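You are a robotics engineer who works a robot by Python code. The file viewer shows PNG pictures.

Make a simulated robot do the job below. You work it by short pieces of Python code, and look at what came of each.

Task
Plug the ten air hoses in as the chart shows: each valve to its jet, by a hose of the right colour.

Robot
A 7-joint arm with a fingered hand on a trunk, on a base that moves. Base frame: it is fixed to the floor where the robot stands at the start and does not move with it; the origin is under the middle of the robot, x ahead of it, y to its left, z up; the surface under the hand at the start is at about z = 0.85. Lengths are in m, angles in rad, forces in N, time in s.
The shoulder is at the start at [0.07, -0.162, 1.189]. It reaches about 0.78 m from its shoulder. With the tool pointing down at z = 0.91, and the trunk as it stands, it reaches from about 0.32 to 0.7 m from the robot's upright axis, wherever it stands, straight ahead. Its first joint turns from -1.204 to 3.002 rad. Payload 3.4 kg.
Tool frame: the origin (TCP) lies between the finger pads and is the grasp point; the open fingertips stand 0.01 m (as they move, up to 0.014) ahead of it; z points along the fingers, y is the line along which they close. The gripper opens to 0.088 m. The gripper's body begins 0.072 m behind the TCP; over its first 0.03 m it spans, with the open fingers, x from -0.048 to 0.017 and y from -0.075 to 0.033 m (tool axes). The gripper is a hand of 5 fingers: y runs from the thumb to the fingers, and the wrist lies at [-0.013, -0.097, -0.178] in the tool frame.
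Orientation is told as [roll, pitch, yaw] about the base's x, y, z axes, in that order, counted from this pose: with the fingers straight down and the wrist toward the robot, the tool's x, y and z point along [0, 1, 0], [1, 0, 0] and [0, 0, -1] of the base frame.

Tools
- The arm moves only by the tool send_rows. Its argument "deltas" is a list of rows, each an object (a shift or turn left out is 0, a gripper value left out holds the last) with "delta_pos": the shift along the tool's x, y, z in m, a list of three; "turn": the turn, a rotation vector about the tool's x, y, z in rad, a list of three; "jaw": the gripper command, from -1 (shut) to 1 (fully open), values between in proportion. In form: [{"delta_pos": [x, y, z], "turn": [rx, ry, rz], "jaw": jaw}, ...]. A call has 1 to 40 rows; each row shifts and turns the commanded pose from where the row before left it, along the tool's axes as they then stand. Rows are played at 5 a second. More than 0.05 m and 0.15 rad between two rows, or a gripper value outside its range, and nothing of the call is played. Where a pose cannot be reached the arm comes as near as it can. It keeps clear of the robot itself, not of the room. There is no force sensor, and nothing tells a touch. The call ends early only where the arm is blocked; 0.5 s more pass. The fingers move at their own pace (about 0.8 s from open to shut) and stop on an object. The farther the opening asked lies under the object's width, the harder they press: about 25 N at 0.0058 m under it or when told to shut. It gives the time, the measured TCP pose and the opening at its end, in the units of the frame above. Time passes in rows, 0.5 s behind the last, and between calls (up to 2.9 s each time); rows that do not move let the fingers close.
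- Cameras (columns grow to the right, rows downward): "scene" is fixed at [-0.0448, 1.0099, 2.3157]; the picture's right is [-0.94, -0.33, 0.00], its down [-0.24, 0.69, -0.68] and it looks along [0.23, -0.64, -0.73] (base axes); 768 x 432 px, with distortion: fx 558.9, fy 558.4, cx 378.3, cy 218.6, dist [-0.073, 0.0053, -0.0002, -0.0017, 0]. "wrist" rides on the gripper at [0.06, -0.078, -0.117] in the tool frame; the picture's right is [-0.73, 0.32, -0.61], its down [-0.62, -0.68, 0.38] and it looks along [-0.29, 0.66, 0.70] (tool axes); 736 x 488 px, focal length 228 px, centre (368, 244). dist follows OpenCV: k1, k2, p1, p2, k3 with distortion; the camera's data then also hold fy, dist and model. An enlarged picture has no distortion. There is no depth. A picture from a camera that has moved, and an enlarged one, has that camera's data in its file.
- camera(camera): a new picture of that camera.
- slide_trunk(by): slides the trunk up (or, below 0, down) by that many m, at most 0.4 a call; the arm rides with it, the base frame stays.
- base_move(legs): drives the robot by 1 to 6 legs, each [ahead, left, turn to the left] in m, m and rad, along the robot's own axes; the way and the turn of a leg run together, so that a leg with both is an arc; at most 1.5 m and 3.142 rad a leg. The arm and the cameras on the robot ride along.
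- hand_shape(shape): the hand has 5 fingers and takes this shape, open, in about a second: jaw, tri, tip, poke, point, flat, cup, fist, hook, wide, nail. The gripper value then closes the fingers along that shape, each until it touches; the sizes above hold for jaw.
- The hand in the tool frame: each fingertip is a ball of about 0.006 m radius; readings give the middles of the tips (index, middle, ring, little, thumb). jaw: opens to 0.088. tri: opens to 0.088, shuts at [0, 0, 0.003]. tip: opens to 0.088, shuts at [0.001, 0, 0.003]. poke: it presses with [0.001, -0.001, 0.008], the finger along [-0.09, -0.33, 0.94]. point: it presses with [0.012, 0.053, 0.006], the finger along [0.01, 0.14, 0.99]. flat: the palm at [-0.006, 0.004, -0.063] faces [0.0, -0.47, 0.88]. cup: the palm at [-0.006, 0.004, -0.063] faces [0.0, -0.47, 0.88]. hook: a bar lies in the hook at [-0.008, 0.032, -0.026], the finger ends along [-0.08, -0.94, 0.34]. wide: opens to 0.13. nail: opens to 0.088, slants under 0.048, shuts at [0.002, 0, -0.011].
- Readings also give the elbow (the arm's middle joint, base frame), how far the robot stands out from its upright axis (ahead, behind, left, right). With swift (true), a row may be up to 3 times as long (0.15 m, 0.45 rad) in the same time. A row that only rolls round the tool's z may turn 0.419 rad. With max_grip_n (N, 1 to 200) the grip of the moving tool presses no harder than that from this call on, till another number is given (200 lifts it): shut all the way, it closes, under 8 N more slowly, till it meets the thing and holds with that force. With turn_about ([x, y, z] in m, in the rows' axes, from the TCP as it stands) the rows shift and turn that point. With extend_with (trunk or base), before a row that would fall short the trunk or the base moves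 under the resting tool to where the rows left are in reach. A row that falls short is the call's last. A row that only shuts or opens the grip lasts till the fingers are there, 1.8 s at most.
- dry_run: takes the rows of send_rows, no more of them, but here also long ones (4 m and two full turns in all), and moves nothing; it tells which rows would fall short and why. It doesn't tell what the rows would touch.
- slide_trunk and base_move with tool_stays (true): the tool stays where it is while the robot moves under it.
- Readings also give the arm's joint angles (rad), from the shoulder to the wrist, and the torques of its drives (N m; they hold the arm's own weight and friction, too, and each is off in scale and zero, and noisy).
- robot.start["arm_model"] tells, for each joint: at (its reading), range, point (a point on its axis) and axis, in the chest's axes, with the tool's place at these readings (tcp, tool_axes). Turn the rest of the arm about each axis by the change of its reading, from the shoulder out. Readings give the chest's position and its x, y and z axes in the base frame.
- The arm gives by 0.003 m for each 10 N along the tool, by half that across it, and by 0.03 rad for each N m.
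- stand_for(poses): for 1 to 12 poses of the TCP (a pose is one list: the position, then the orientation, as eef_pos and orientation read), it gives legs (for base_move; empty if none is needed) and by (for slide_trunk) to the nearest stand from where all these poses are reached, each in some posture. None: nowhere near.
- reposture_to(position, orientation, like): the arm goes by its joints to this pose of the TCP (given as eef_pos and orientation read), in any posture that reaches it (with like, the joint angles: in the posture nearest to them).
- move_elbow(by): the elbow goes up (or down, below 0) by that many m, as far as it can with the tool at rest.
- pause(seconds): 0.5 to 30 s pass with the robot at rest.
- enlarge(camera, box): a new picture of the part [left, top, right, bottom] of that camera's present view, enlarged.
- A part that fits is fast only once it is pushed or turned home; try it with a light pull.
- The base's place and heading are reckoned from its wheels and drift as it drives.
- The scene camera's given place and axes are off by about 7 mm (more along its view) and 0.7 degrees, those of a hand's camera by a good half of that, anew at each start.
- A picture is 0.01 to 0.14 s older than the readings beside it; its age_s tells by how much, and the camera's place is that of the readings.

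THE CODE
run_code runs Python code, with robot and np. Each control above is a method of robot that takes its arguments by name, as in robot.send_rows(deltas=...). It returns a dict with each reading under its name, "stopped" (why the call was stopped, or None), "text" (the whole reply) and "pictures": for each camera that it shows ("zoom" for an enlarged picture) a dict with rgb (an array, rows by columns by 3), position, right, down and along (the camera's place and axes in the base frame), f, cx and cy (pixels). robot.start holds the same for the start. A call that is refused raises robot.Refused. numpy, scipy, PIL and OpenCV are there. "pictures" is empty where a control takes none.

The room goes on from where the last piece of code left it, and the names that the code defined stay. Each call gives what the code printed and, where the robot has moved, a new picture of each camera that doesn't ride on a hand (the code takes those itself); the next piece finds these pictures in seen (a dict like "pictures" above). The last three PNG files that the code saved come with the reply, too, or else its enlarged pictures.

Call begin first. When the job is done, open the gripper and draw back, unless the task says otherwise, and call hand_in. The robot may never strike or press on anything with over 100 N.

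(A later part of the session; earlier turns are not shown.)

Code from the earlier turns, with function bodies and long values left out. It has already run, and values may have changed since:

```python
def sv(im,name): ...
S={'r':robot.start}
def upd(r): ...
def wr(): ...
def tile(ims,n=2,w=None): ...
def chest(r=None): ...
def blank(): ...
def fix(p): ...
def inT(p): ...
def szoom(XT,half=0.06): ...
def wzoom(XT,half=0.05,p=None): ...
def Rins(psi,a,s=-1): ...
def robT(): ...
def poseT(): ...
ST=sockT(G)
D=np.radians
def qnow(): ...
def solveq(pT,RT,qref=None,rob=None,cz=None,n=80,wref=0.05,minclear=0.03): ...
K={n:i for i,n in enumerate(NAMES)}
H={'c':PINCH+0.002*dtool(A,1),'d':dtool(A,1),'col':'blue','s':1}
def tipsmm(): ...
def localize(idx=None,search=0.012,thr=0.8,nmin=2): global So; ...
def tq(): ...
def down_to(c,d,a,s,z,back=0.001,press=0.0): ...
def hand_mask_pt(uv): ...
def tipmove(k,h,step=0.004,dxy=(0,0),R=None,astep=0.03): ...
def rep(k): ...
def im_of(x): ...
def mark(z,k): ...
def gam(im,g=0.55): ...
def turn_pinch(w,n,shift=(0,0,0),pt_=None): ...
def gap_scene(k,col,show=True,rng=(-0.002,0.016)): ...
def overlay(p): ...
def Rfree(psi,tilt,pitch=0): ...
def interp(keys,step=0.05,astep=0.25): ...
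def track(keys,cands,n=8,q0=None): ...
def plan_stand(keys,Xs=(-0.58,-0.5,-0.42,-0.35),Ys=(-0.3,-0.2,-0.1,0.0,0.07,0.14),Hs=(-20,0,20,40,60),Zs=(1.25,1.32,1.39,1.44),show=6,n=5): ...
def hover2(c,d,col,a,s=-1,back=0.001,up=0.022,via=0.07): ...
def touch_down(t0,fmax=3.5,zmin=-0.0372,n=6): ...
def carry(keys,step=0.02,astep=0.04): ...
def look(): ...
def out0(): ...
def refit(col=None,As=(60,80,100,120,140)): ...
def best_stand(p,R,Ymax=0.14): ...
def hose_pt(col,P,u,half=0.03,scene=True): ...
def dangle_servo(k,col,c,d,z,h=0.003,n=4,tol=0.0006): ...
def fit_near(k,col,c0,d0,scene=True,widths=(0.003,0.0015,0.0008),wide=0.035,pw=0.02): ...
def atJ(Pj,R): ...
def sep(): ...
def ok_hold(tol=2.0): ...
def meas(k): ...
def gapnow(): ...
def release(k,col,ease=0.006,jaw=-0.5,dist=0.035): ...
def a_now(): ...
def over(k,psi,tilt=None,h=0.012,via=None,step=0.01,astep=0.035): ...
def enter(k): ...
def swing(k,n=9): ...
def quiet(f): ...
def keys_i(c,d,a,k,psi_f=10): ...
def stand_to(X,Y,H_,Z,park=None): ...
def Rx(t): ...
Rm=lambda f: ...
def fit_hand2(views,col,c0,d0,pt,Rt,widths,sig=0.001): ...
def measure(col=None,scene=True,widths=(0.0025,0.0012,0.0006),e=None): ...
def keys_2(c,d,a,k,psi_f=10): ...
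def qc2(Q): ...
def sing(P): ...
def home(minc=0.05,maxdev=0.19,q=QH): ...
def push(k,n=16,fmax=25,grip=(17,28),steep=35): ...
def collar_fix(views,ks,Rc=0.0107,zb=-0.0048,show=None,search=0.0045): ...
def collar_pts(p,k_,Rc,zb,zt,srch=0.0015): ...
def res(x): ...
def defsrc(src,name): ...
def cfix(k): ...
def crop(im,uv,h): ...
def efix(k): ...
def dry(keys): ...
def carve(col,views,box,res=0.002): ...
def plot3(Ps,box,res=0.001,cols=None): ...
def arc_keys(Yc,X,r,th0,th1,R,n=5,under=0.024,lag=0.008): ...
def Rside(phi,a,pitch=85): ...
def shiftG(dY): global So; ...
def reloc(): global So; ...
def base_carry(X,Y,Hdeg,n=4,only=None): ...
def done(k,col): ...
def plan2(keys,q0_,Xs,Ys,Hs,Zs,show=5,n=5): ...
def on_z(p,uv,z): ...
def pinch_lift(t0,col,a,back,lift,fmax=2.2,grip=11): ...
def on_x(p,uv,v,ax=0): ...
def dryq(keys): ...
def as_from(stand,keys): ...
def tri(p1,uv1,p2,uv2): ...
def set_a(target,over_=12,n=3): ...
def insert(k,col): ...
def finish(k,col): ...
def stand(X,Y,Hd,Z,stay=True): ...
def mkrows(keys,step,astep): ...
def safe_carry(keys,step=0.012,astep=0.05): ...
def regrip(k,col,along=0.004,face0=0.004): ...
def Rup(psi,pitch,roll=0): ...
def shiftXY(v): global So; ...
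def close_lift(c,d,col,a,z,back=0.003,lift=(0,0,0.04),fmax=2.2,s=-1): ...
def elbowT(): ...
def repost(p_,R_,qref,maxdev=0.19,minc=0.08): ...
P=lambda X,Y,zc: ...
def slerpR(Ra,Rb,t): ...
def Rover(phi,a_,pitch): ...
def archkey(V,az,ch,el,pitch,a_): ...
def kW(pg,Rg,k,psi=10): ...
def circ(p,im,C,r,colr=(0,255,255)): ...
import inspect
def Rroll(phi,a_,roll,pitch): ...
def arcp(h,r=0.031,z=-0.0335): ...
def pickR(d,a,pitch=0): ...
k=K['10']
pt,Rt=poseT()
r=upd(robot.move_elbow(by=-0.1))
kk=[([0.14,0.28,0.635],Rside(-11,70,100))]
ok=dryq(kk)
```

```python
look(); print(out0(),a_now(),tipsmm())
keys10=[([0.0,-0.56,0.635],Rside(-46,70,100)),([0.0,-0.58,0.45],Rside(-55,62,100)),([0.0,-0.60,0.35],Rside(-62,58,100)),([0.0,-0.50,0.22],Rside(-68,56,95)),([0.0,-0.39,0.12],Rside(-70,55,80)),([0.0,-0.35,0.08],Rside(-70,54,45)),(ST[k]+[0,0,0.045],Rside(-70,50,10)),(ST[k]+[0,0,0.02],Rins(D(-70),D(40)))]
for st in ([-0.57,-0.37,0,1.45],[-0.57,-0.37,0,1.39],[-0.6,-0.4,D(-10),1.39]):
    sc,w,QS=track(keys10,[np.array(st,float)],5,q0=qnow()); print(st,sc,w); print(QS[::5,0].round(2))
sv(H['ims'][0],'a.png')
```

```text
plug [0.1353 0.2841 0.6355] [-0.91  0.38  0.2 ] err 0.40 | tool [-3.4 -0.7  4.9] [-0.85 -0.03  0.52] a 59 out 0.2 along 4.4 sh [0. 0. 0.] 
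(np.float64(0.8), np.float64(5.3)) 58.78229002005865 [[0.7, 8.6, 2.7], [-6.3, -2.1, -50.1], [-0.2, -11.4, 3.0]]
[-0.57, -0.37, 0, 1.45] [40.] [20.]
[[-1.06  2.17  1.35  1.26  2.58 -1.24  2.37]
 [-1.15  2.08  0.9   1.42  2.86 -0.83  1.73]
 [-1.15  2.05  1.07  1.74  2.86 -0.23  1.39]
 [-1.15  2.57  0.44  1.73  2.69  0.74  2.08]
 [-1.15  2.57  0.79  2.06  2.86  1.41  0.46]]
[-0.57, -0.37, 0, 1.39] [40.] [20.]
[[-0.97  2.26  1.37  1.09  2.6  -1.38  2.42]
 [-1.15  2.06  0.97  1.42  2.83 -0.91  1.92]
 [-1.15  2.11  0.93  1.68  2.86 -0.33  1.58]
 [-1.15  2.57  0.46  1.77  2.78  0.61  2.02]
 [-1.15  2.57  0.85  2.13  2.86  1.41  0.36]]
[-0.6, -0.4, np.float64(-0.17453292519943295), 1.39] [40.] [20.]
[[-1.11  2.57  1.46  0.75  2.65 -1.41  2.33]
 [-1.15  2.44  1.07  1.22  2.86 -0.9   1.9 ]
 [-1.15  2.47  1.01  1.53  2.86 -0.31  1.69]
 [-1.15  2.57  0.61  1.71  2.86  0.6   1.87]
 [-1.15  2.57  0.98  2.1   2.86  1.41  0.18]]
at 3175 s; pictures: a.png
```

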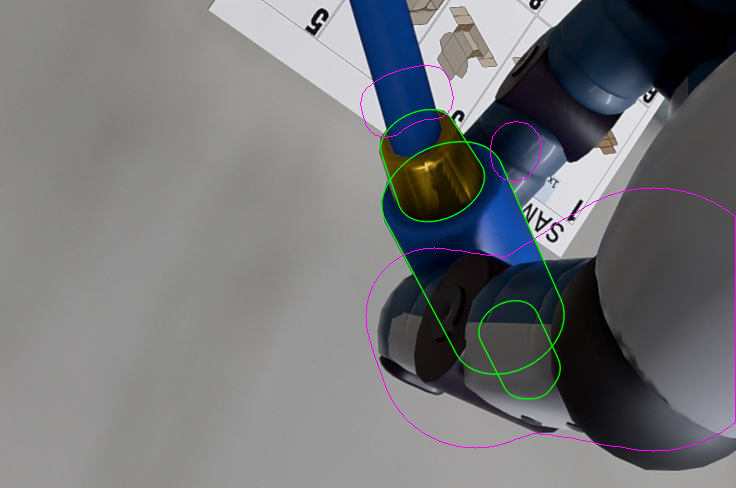

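```python
safe_carry([([0.08,0.31,0.47],Rside(-12,70,100))],step=0.012,astep=0.04); print(qnow().round(2),elbowT())
stand(-0.54,0.12,58,1.45); print(elbowT(),sep())
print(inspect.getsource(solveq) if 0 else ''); blank()
```

```text
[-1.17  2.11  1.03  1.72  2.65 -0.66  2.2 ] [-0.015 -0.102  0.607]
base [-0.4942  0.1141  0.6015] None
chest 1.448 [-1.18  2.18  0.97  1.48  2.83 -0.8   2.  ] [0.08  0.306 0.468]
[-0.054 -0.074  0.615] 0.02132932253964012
at 3184 s; pictures: scene, n.png
```

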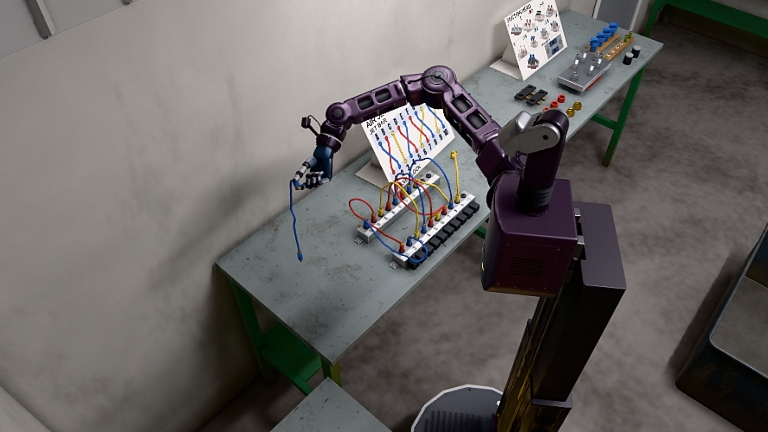

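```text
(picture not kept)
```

```python
am=robot.start['arm_model']
print({k_:(v if k_!='joints' else None) for k_,v in am.items()} if isinstance(am,dict) else type(am))
try:
    for j in am['joints']: print(j)
except Exception as e: print(am)
cp,cR=chest(); print(cp,cR.round(2),robT())
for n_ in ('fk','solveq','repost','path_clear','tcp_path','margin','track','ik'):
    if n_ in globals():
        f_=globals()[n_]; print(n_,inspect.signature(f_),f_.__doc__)
blank()
```

```text
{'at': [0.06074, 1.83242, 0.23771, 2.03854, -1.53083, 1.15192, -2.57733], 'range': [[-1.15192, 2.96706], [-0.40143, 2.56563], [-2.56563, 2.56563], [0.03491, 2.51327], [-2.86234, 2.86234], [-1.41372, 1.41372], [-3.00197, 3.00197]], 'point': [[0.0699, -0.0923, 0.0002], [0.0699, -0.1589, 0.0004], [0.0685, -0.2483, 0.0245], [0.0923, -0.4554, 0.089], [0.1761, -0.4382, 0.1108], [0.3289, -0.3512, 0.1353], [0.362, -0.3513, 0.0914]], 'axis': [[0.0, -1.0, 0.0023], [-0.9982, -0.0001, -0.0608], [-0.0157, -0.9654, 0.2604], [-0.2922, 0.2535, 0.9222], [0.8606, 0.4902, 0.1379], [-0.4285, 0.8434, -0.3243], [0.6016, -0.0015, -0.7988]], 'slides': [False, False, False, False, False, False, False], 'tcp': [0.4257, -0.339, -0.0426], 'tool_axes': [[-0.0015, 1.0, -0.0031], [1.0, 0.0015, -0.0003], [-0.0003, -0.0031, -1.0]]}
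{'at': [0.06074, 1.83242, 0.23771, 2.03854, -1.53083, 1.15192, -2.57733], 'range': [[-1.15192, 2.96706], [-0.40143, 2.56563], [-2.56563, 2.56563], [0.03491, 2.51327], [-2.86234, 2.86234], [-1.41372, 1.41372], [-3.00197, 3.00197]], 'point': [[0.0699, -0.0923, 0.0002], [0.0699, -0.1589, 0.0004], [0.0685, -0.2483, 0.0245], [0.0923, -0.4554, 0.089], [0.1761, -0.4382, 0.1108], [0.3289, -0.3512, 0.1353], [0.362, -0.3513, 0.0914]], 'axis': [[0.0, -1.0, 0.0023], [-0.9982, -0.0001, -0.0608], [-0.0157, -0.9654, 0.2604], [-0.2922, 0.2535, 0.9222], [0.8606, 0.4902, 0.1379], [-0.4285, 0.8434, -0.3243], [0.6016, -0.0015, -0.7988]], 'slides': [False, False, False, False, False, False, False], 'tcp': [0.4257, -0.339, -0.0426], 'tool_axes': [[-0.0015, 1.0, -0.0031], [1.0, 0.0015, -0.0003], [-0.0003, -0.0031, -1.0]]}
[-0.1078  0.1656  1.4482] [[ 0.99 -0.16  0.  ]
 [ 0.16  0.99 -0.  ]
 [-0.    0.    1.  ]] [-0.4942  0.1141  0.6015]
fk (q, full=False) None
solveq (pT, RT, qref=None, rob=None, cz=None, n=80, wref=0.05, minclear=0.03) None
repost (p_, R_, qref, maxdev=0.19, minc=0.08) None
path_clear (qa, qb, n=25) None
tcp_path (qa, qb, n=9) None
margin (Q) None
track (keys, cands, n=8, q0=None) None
at 3184 s; pictures: n.png
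```

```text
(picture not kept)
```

```python
for i in range(5):
    r=upd(robot.base_move(legs=[[0.0,0.0,float(D(7))]],tool_stays=True)); q=qnow(); print(round(np.degrees(robT()[2])),q.round(2),elbowT(),poseT()[0].round(3),r['stopped'],round(sep(),4))
    if q[1]<1.48: break
blank()
```

```text
42 [-1.07  2.    0.88  1.56  2.75 -0.8   2.05] [-0.047 -0.078  0.61 ] [0.078 0.309 0.469] None 0.0214
49 [-0.92  1.79  0.8   1.62  2.61 -0.84  2.14] [-0.05  -0.083  0.588] [0.079 0.311 0.467] None 0.0214
55 [-0.76  1.54  0.8   1.67  2.36 -0.97  2.31] [-0.051 -0.08   0.544] [0.078 0.309 0.468] None 0.0214
63 [-0.72  1.3   0.97  1.69  2.15 -1.16  2.43] [-0.058 -0.066  0.499] [0.078 0.31  0.468] None 0.0223
at 3195 s; pictures: scene, n.png
```

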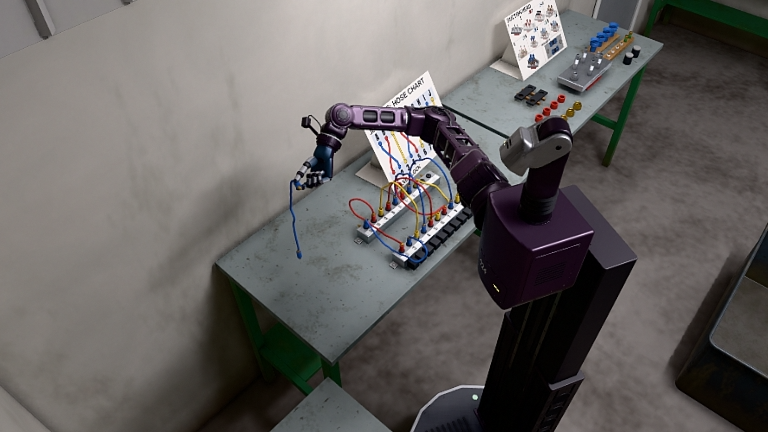

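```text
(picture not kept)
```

```python
def rpt(tag=''): print(tag,round(np.degrees(robT()[2])),qnow().round(2),elbowT(),poseT()[0].round(3),round(sep(),4))
r=upd(robot.move_elbow(by=-0.06)); rpt('elbow')
for i in range(6):
    r=upd(robot.base_move(legs=[[0.0,0.0,float(D(-6))]],tool_stays=True)); rpt('turn')
    q=qnow()
    if q[0]>0.9 or robT()[2]<D(36): break
    if q[1]>1.2:
        try: r=upd(robot.move_elbow(by=-0.04)); rpt('elbow')
        except robot.Refused as e: print(e)
    if qnow()[1]>1.45: break
blank()
```

```text
elbow 63 [-0.21  1.15  0.73  1.69  1.92 -1.4   2.55] [-0.06  -0.036  0.443] [0.079 0.31  0.468] 0.0219
turn 56 [ 0.02  1.27  0.32  1.67  2.01 -1.25  2.52] [-0.053 -0.061  0.471] [0.078 0.308 0.467] 0.021
elbow 56 [ 0.14  1.15  0.35  1.67  1.88 -1.39  2.58] [-0.054 -0.043  0.442] [0.079 0.309 0.467] 0.0208
turn 50 [ 0.48  1.1   0.    1.64  1.85 -1.38  2.59] [-0.05  -0.049  0.446] [0.079 0.307 0.467] 0.0209
turn 44 [ 0.71  0.98 -0.22  1.59  1.79 -1.41  2.6 ] [-0.052 -0.043  0.436] [0.081 0.305 0.467] 0.0215
turn 38 [ 0.88  0.86 -0.39  1.52  1.76 -1.41  2.59] [-0.054 -0.041  0.439] [0.082 0.306 0.467] 0.0215
turn 32 [ 0.99  0.72 -0.5   1.45  1.73 -1.42  2.56] [-0.061 -0.043  0.441] [0.081 0.305 0.468] 0.0215
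at 3209 s; pictures: scene, n.png
```

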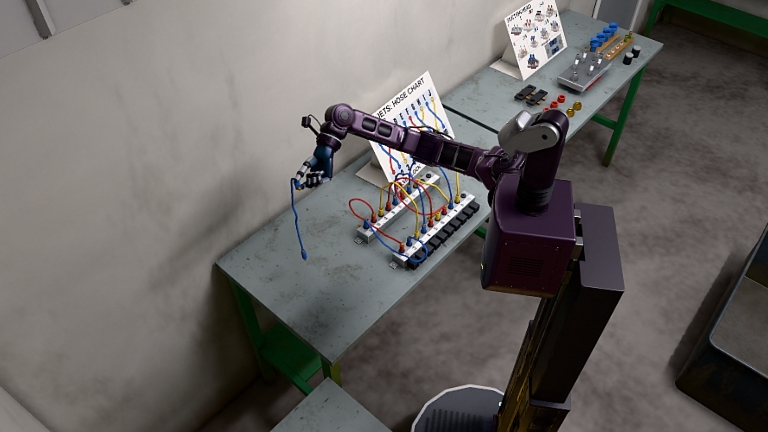

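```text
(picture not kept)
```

```python
r=upd(robot.move_elbow(by=0.06)); rpt('elbow')
for kk in ([([0.07,0.27,0.63],Rside(-14,70,98))],[([0.06,0.27,0.62],Rside(-14,70,92))]):
    ok=dryq(kk); print(ok)
    if ok[0]: break
safe_carry(kk,step=0.012,astep=0.04); rpt()
look(); print(out0(),a_now(),tipsmm())
pt,Rt=poseT(); sv(tile([H['ims'][0],szoom(pt+[0.08,-0.02,-0.2],0.3)['rgb']],2,800),'a.png')
```

```text
elbow 32 [ 1.22  0.9  -0.98  1.45  2.03 -1.16  2.47] [-0.056 -0.075  0.493] [0.081 0.306 0.468] 0.0215
(True, 'every row is in reach')
 32 [ 1.77  0.97 -1.27  1.41  2.24 -1.29  2.62] [-0.058 -0.092  0.598] [0.072 0.268 0.63 ] 0.0213
plug [0.0694 0.2734 0.6302] [-0.87  0.48  0.15] err 0.38 | tool [-3.3 -0.7  5.8] [-0.82 -0.02  0.57] a 55 out 0.6 along 4.9 sh [0. 0. 0.] 
(np.float64(1.2), np.float64(5.8)) 55.38569446358361 [[0.7, 9.3, 3.1], [-6.3, -2.1, -50.1], [-0.6, -12.0, 2.6]]
at 3218 s; pictures: scene, a.png
```

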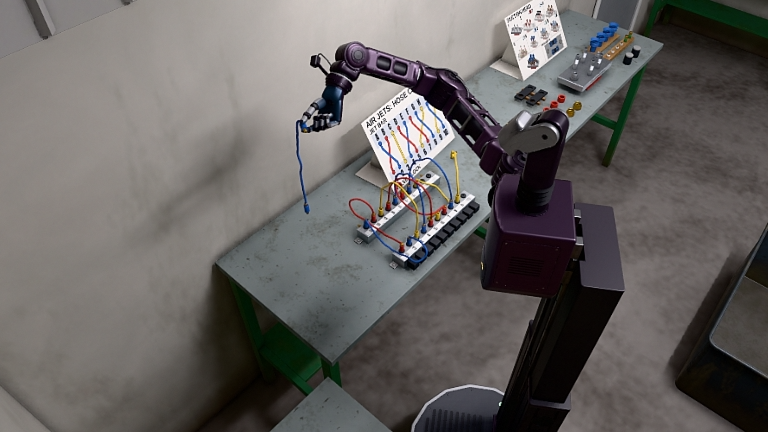

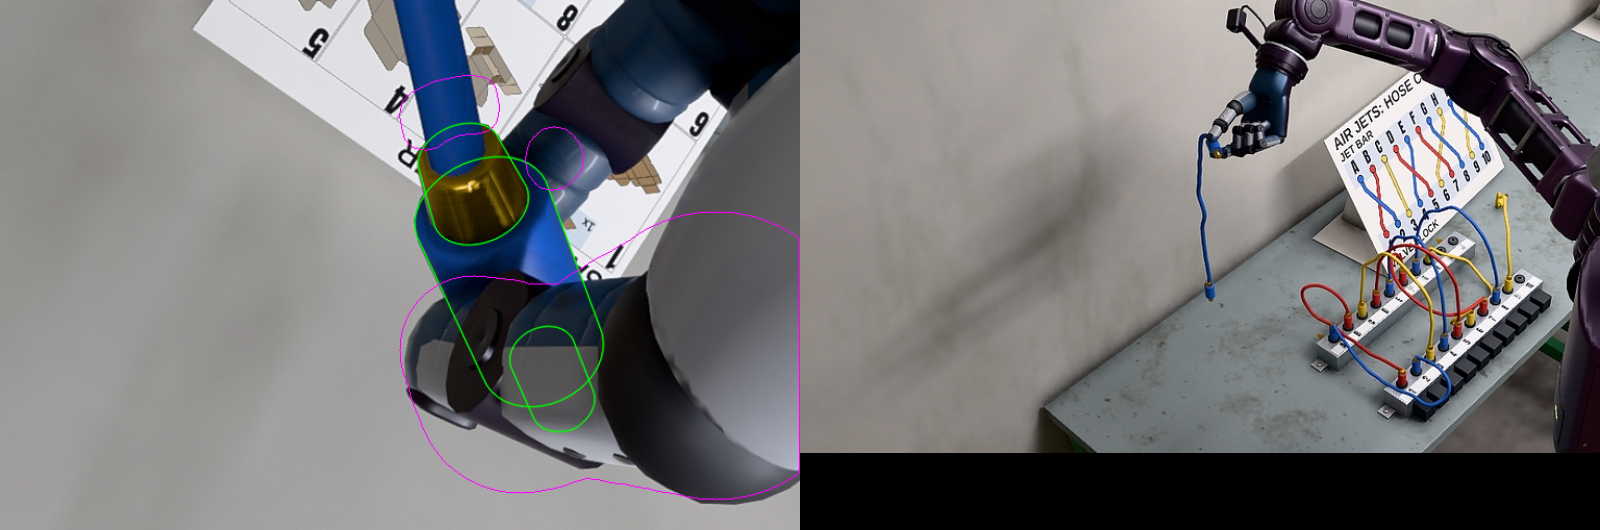

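```python
base_carry(-0.42,0.06,4,n=3); print(sep())
base_carry(-0.52,-0.40,0,n=2); upd(robot.pause(seconds=14)); rpt()
look(); print(out0(),a_now())
pt,Rt=poseT(); w=inT(fix(wr())); z=wzoom(np.array([0.08,-0.33,0]),0.12,w); im=z['rgb'].copy()
for n_ in ('10','I','J'): circ(z,im,ST[K[n_]],0.0105)
sv(tile([H['ims'][0],im,szoom(pt+[0.05,-0.05,-0.3],0.33)['rgb']],2,800),'a.png')
```

```text
base [-0.421  0.058  0.05 ] tool [ 0.149 -0.076  0.63 ] aim [ 0.151 -0.067] None
0.02156153983369462
base [-0.516 -0.399  0.009] tool [ 0.046 -0.557  0.628] aim [ 0.043 -0.562] None
 1 [ 1.77  0.98 -1.26  1.41  2.24 -1.29  2.62] [-0.253 -0.796  0.598] [ 0.047 -0.557  0.629] 0.0224
plug [ 0.0468 -0.5537  0.6318] [-0.49  0.85  0.19] err 0.34 | tool [-2.6 -2.   4.9] [-0.83 -0.06  0.56] a 56 out 0.3 along 3.9 sh [0. 0. 0.] 
(np.float64(1.9), np.float64(6.5)) 55.73938917894027
at 3243 s; pictures: scene, a.png
```

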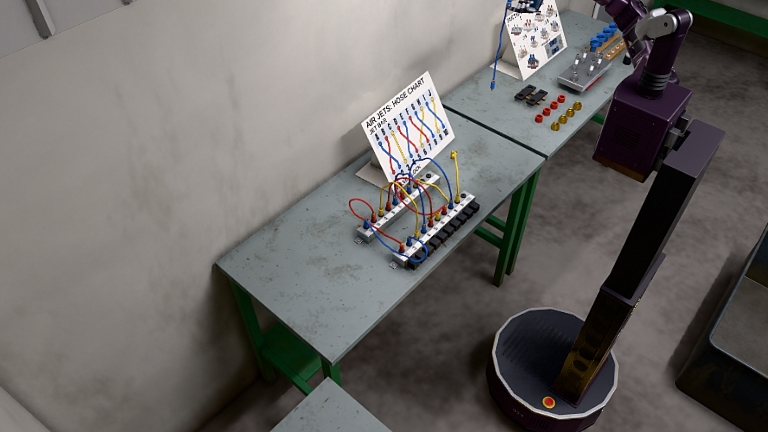

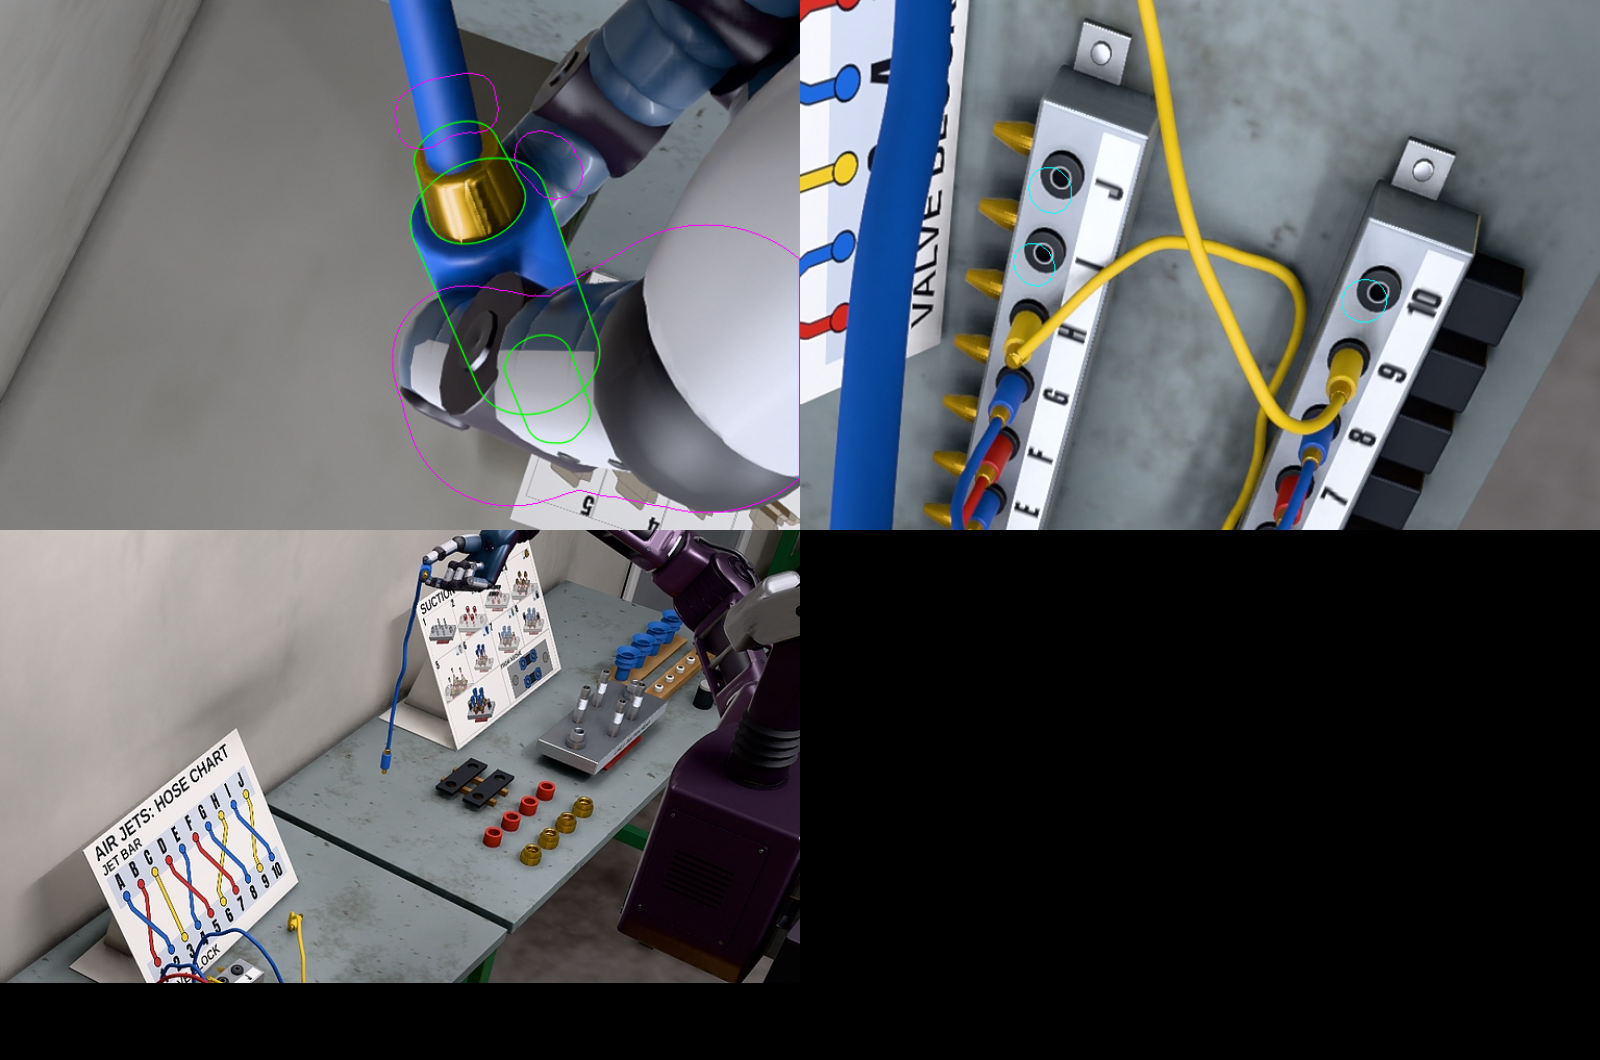

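```python
safe_carry([([0.04,-0.58,0.47],Rside(-62,58,100))],step=0.012,astep=0.04)
stand(-0.57,-0.37,0,1.39); p=localize(search=0.02); upd(robot.pause(seconds=4))
kk=[([0.06,-0.61,0.385],Rside(-68,57,100)),([0.058,-0.60,0.355],Rside(-68,57,100)),([0.045,-0.55,0.305],Rside(-70,57,98)),([0.02,-0.47,0.22],Rside(-70,57,92)),([0.003,-0.385,0.125],Rside(-68,57,80))]
print(dryq(kk)); safe_carry(kk,step=0.01,astep=0.04); rpt()
look(); print(out0(),a_now())
sv(tile([H['ims'][0],wr()['rgb'],szoom(np.array([0.07,-0.52,0.05]),0.2)['rgb']],2,800),'a.png')
```

```text
base [-0.5714 -0.3727  0.0065] None
chest 1.393 [ 1.54  1.01 -1.3   1.28  2.29 -1.14  2.34] [ 0.04  -0.58   0.472]
localized ['10', 'I', 'J'] res 0.03 shift [ -3.3 -10.    2. ] turn [-1.5 -0.1  8.9]
(True, 'every row is in reach')
 1 [ 0.79  0.62 -1.29  1.5   0.9  -0.5   3.03] [-0.294 -0.68   0.313] [ 0.003 -0.384  0.125] 0.0221
plug [ 0.0038 -0.3777  0.1256] [-0.24  0.96 -0.14] err 0.36 | tool [-3.3 -1.1  6.3] [-0.75 -0.03  0.66] a 49 out 0.5 along 5.2 sh [0. 0. 0.] 
(np.float64(1.2), np.float64(6.8)) 48.90097514720058
at 3267 s; pictures: scene, a.png
```

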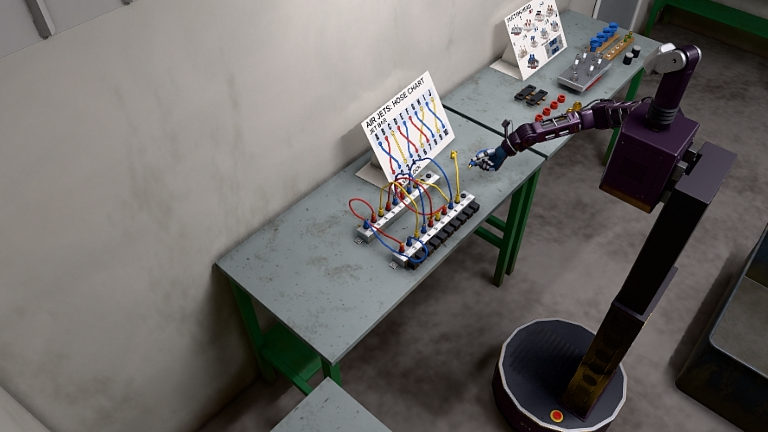

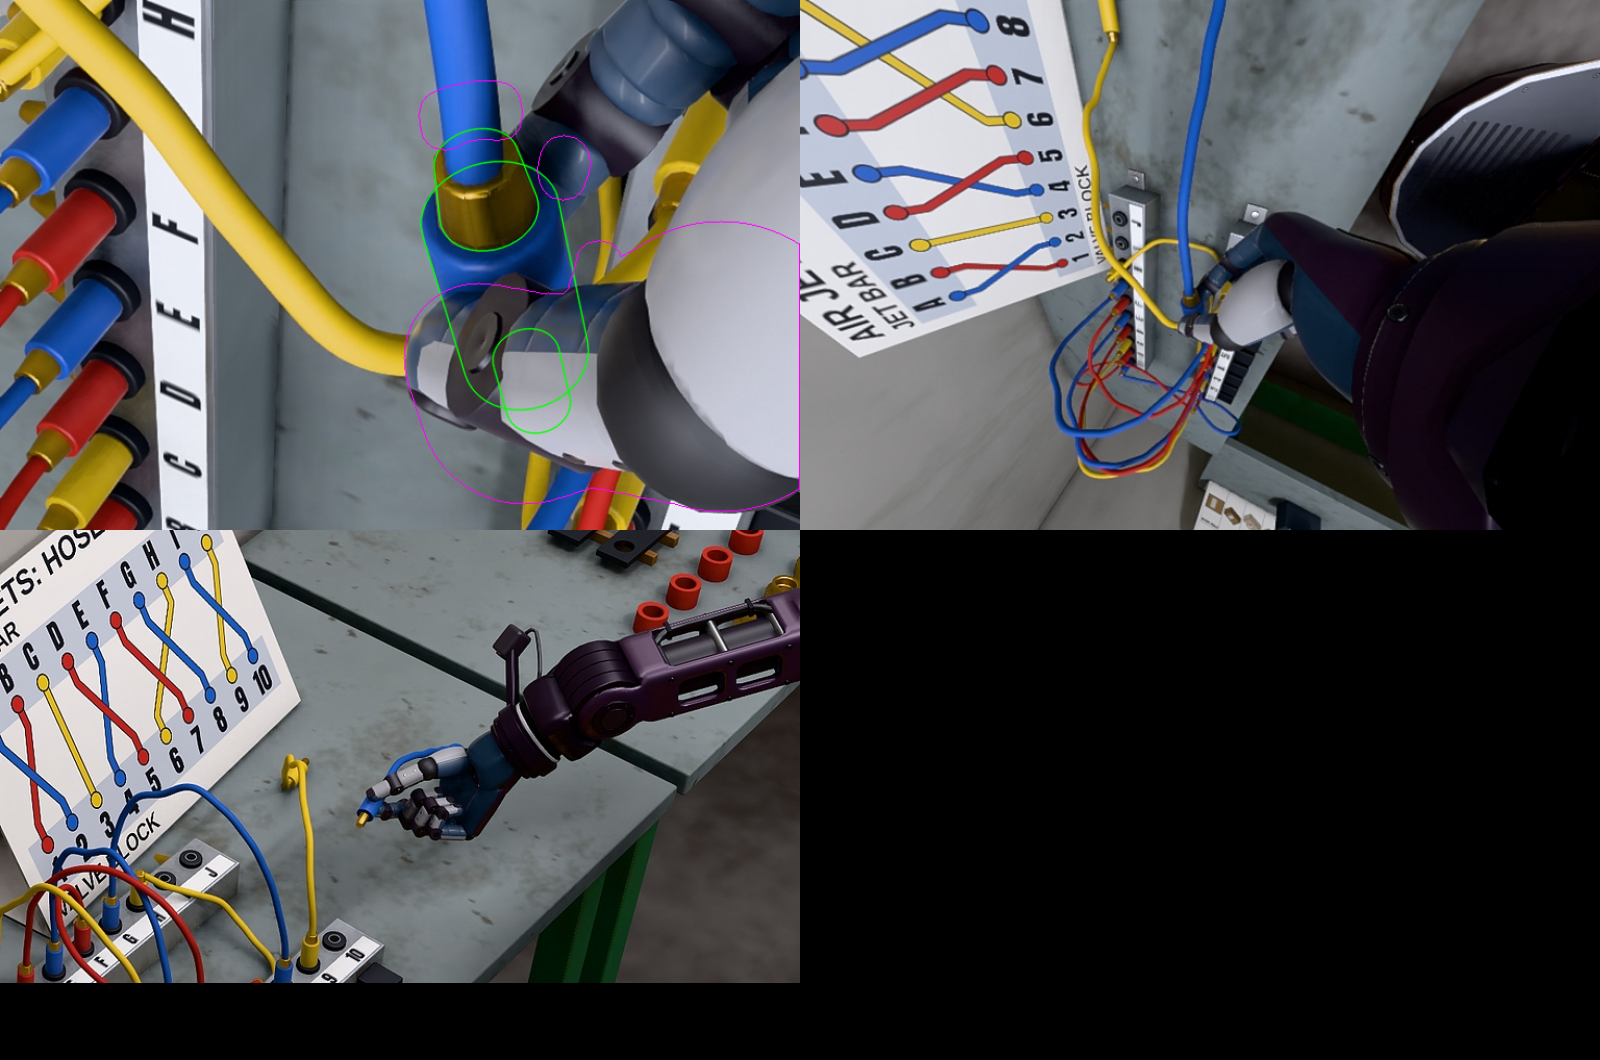

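```python
def keysV(phi,a_=46): return [([0.0,-0.38,0.12],Rside(phi,a_+4,78)),([0.0,-0.352,0.075],Rside(phi,a_,45)),(ST[k]+[0,-0.004,0.048],Rside(phi,a_,20)),(ST[k]+[0,0,0.02],Rside(phi,a_-4,-2))]
c_,Q_=plan2(keysV(-82),qnow(),(-0.64,-0.58,-0.52,-0.46),(-0.42,-0.34,-0.26,-0.18,-0.1),(-30,-15,0,15),(1.3,1.37,1.44),show=8); print(Q_[::5].round(2))
s=szoom(np.array([0.04,-0.62,-0.03]),0.12); sv(s['rgb'],'a.png')
```

```text
[-0.64 -0.1 ] 0 1.37 score 2.04 worst 1.28 [ 0.91  0.76 -1.15  0.81  2.06 -0.7   1.74] [ 0.71  0.32 -1.01  0.84 -0.25 -1.01  2.63]
[-0.46 -0.1 ] -15 1.44 score 2.05 worst 1.16 [ 0.72  0.87 -1.37  1.36  1.94 -0.38  1.84] [ 0.24  0.25 -0.85  1.23 -0.69 -1.04  2.59]
[-0.52 -0.1 ] -15 1.44 score 2.09 worst 1.34 [ 0.78  0.68 -1.29  1.07  1.99 -0.52  1.74] [ 0.44  0.14 -0.93  0.92 -0.63 -0.96  2.66]
[-0.58 -0.1 ] 0 1.44 score 2.34 worst 1.50 [ 0.67  0.81 -1.08  0.92  2.14 -0.57  1.6 ] [ 0.49  0.26 -0.8   0.8  -0.56 -0.91  2.73]
[-0.58 -0.1 ] -15 1.37 score 2.45 worst 1.55 [ 0.98  0.62 -1.3   1.    1.92 -0.65  1.89] [ 0.72  0.19 -1.24  0.97 -0.25 -1.1   2.65]
[-0.64 -0.1 ] -15 1.3 score 2.63 worst 1.67 [ 1.16  0.47 -1.27  0.74  1.92 -0.83  1.89] [ 1.    0.14 -1.48  0.87  0.07 -1.11  2.64]
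[-0.52 -0.1 ] -30 1.37 score 2.66 worst 1.69 [ 1.02  0.45 -1.42  1.1   1.83 -0.65  1.97] [ 0.68  0.06 -1.36  1.07 -0.31 -1.14  2.6 ]
[-0.58 -0.1 ] 0 1.37 score 2.73 worst 1.65 [ 0.79  1.   -1.2   1.23  2.01 -0.53  1.92] [ 0.51  0.46 -0.93  1.24 -0.31 -1.2   2.61]
[[ 0.91  0.76 -1.15  0.81  2.06 -0.7   1.74]
 [ 0.76  0.55 -1.09  1.09  0.21 -0.9   2.68]]
at 3270 s; pictures: a.png
```

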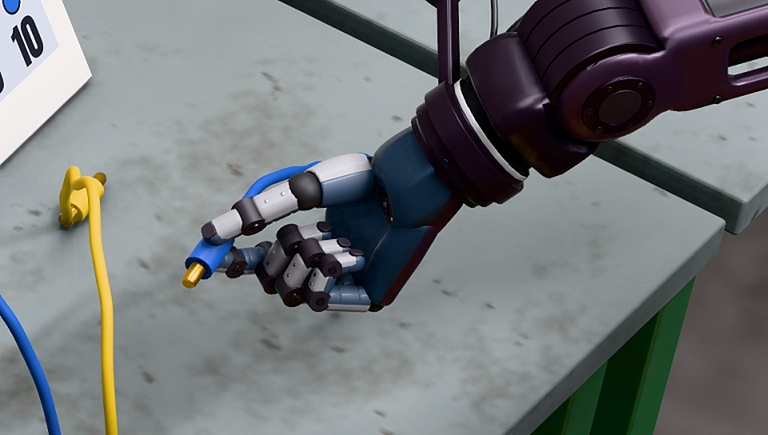

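```python
stand(-0.55,-0.24,-5,1.42); rpt(); stand(-0.54,-0.12,-10,1.42); rpt()
safe_carry([([0.0,-0.38,0.12],Rside(-80,52,76))],step=0.008,astep=0.035); rpt()
p=localize(search=0.018)
look(); print(out0(),a_now())
sv(tile([H['ims'][0],wr()['rgb'],szoom(np.array([0.07,-0.52,0.05]),0.2)['rgb']],2,800),'a.png')
```

```text
base [-0.5488 -0.2395 -0.0957] None
chest 1.421 [ 0.82  0.73 -1.39  1.33  1.68 -0.36  2.2 ] [ 0.003 -0.386  0.125]
 -5 [ 0.82  0.73 -1.39  1.33  1.68 -0.36  2.2 ] [-0.325 -0.608  0.36 ] [ 0.003 -0.386  0.125] 0.023
base [-0.5349 -0.1221 -0.1647] None
chest 1.422 [ 0.73  0.72 -1.08  1.04  1.99 -0.69  1.63] [ 0.005 -0.385  0.125]
 -9 [ 0.73  0.72 -1.08  1.04  1.99 -0.69  1.63] [-0.354 -0.501  0.352] [ 0.005 -0.385  0.125] 0.0204
 -9 [ 0.76  0.8  -1.25  1.25  1.74 -0.45  2.04] [-0.361 -0.516  0.361] [-0.002 -0.379  0.121] 0.0226
localized ['I', 'J'] res 0.01 shift [-1.6 -3.3  0.1] turn [-0.2  0.   3.2]
plug [ 0.0034 -0.3699  0.1214] [ 0.11  0.98 -0.14] err 0.41 | tool [-2.2 -1.5  7.4] [-0.58 -0.09  0.81] a 36 out 0.9 along 5.6 sh [0. 0. 0.] 
(np.float64(1.3), np.float64(7.7)) 35.628166112103564
at 3287 s; pictures: scene, a.png
```

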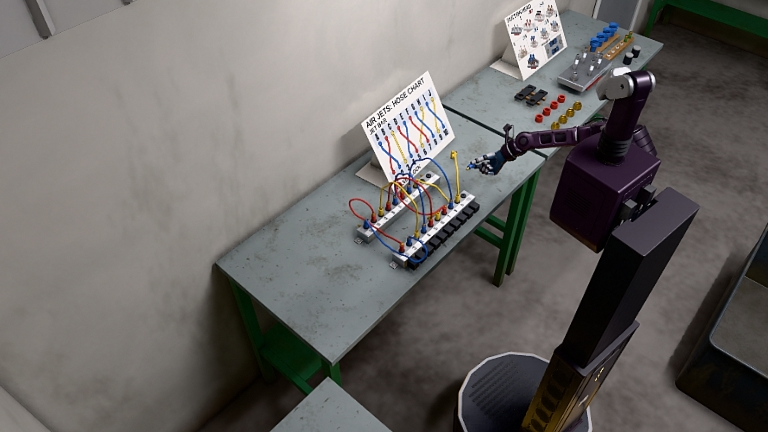

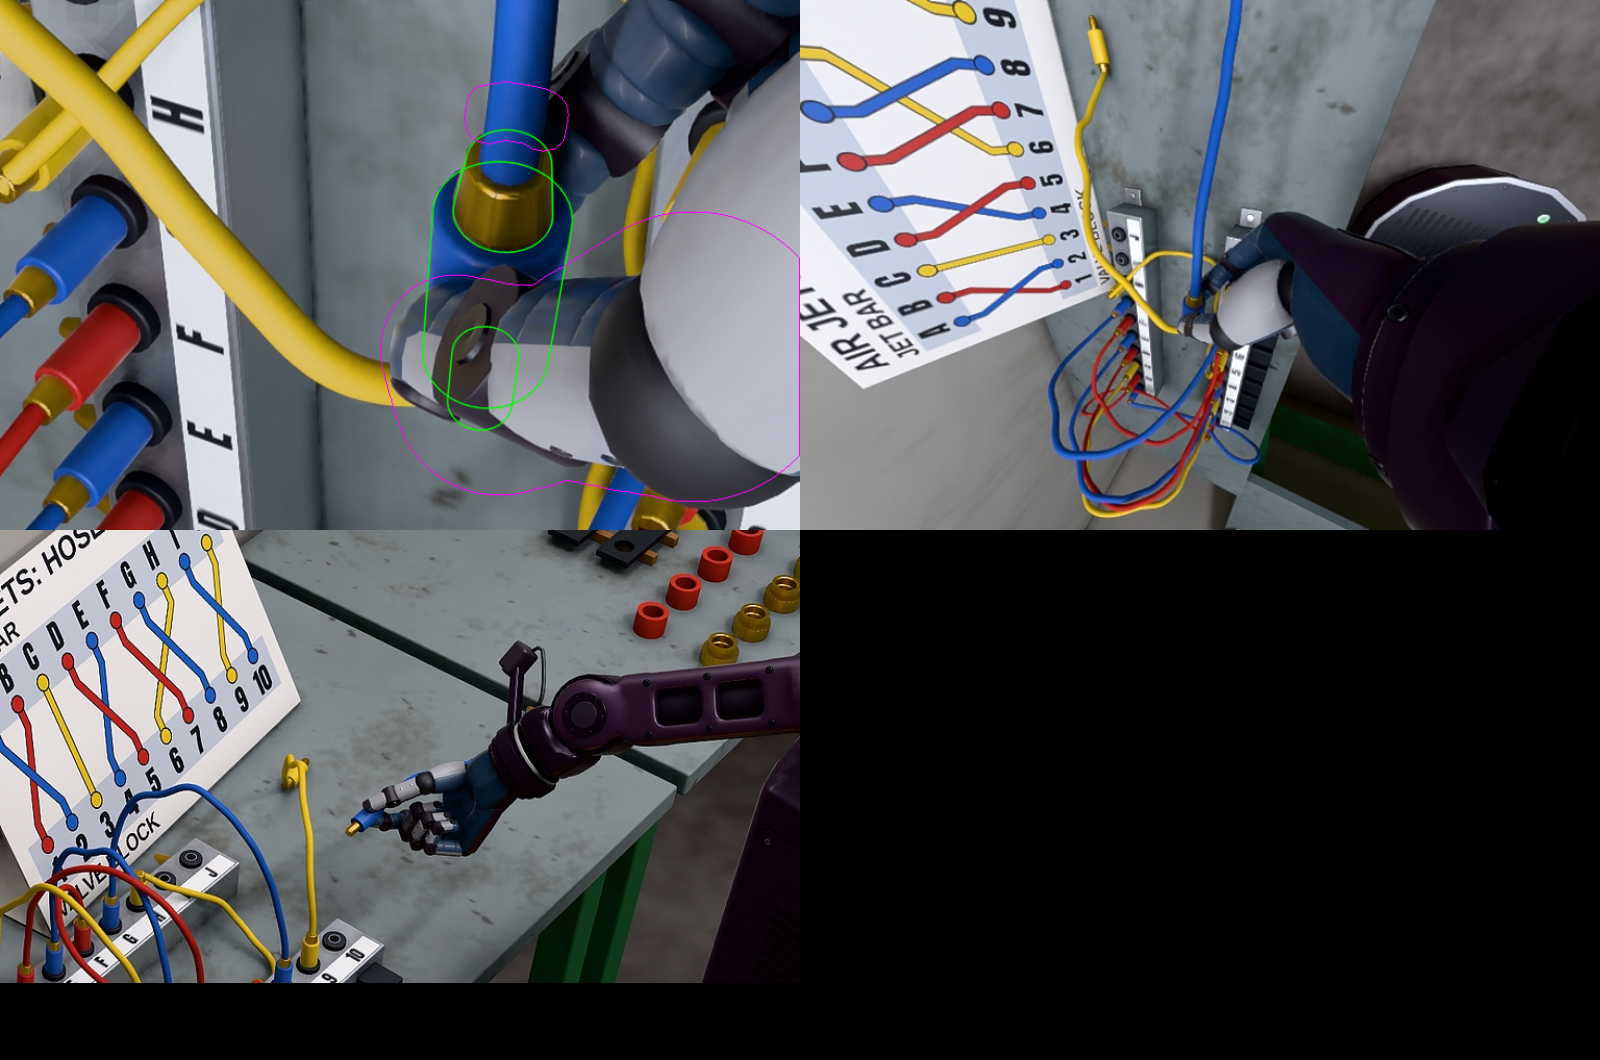

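```python
phi=-95; a0=a_now()
print(dryq([([0,-0.36,0.09],Rside(phi,40,58)),(ST[k]+[0,-0.004,0.05],Rside(phi,40,20)),(ST[k]+[0,0,0.025],Rside(phi,40,-2))]))
for pitch,pos in ((58,(0,-0.364,0.09)),(42,(0.0,-0.356,0.068)),(30,(0.0,-0.351,0.056)),(18,(0.0,-0.348,0.05))):
    safe_carry([(pos,Rside(phi,float(np.clip(a0,38,48)),pitch))],step=0.006,astep=0.04); quiet(look); a1=a_now(); print(pitch,phi,'a %.1f'%a1,out0(),qnow().round(2),round(sep(),4))
    if abs(a1-a0)>9 or sep()<0.018: break
    phi+=float(np.clip((a1-a0)*1.5,-8,8)) if abs(a1-a0)>2.5 else 0; a0=a1
sv(tile([H['ims'][0],wr()['rgb'],szoom(np.array([0.05,-0.48,0.05]),0.18)['rgb']],2,800),'a.png')
```

```text
(True, 'every row is in reach')
58 -95 a 37.5 (np.float64(0.5), np.float64(7.1)) [ 0.87  0.73 -1.45  1.34  0.93 -0.58  2.82] 0.0216
42 -95 a 41.4 (np.float64(1.0), np.float64(8.2)) [ 0.68  0.6  -1.17  1.36  0.49 -0.91  2.84] 0.0222
30 -89.05207472980126 a 47.7 (np.float64(1.4), np.float64(8.5)) [ 0.56  0.49 -1.02  1.34  0.18 -1.02  2.72] 0.0222
18 -81.05207472980126 a 55.6 (np.float64(1.8), np.float64(8.8)) [ 0.44  0.41 -0.91  1.33 -0.17 -0.98  2.66] 0.0222
at 3304 s; pictures: scene, a.png
```

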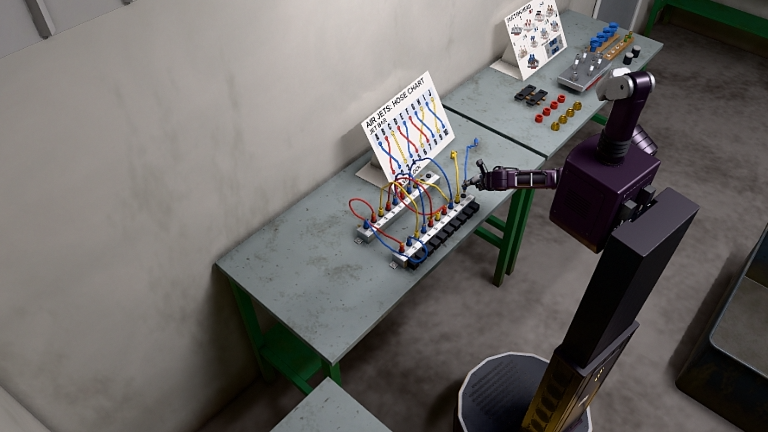

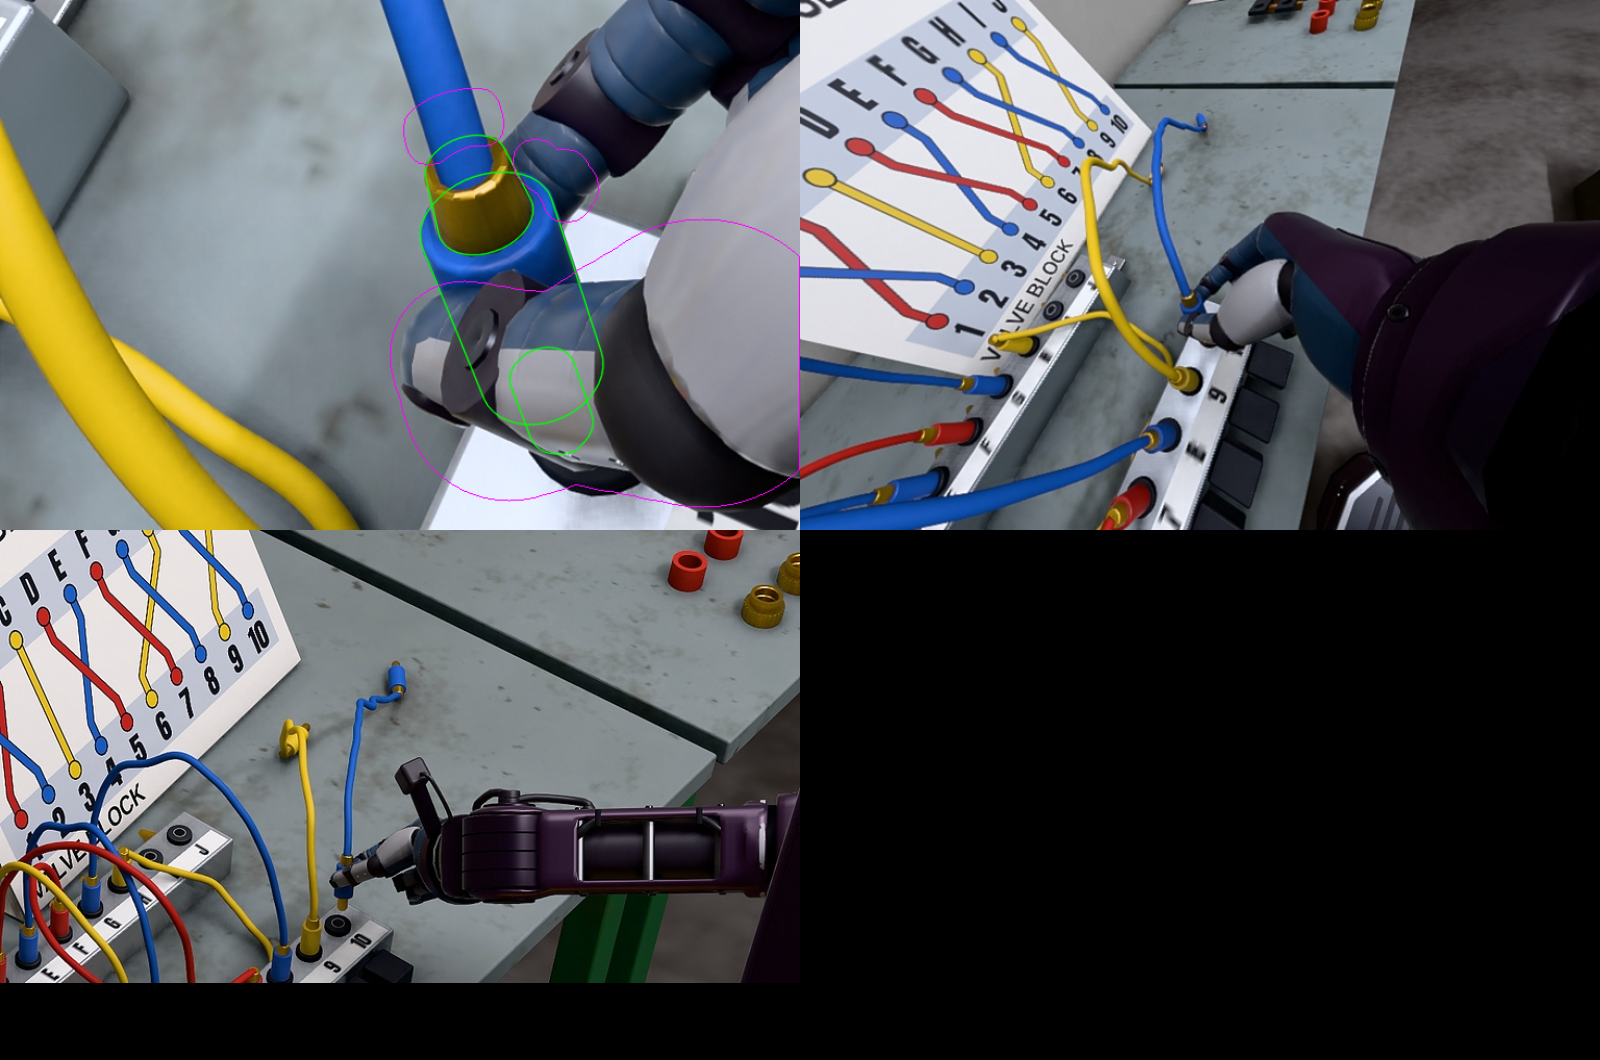

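```python
S['m2']=False
safe_carry([((0.001,-0.347,0.05),Rside(-58,52,16))],step=0.006,astep=0.05); quiet(look); print('a %.1f'%a_now(),out0(),qnow().round(2))
tp=meas(k)
tipmove(k,0.008,R=Rside(-58,float(np.clip(a_now(),38,54)),8),step=0.003); tp=meas(k); print(out0(),a_now())
sv(tile(H['ims']+[wr()['rgb']],2,800),'a.png')
```

```text
a 71.4 (np.float64(1.9), np.float64(7.7)) [ 0.47  0.55 -1.    1.27 -0.06 -0.53  2.46]
plug [-0.     -0.3445  0.0438] [-0.4   0.05 -0.92] err 0.32 | tool [-5.7 -0.5  5.8] [-0.94  0.01  0.34] a 70 out 1.1 along 6.8 sh [ 0.6 -0.   0.1] e
   tip ball [-8.6 -3.8 24.1] tilt 23.7 gap 31.9 tips [[0.7, 9.3, 3.1], [0.0, -11.6, 3.0]]
plug [ 0.0052 -0.3383  0.0274] [-0.32 -0.05 -0.95] err 0.33 | tool [-5.6 -0.8  5.3] [-0.95  0.    0.33] a 71 out 0.8 along 6.5 sh [ 0.3  0.  -0.2] e
   tip ball [-1.7  0.3  7. ] tilt 18.8 gap 15.0 tips [[0.7, 9.3, 3.1], [0.0, -11.6, 3.0]]
(np.float64(1.7), np.float64(7.4)) 71.00678264002967
at 3311 s; pictures: scene, a.png
```

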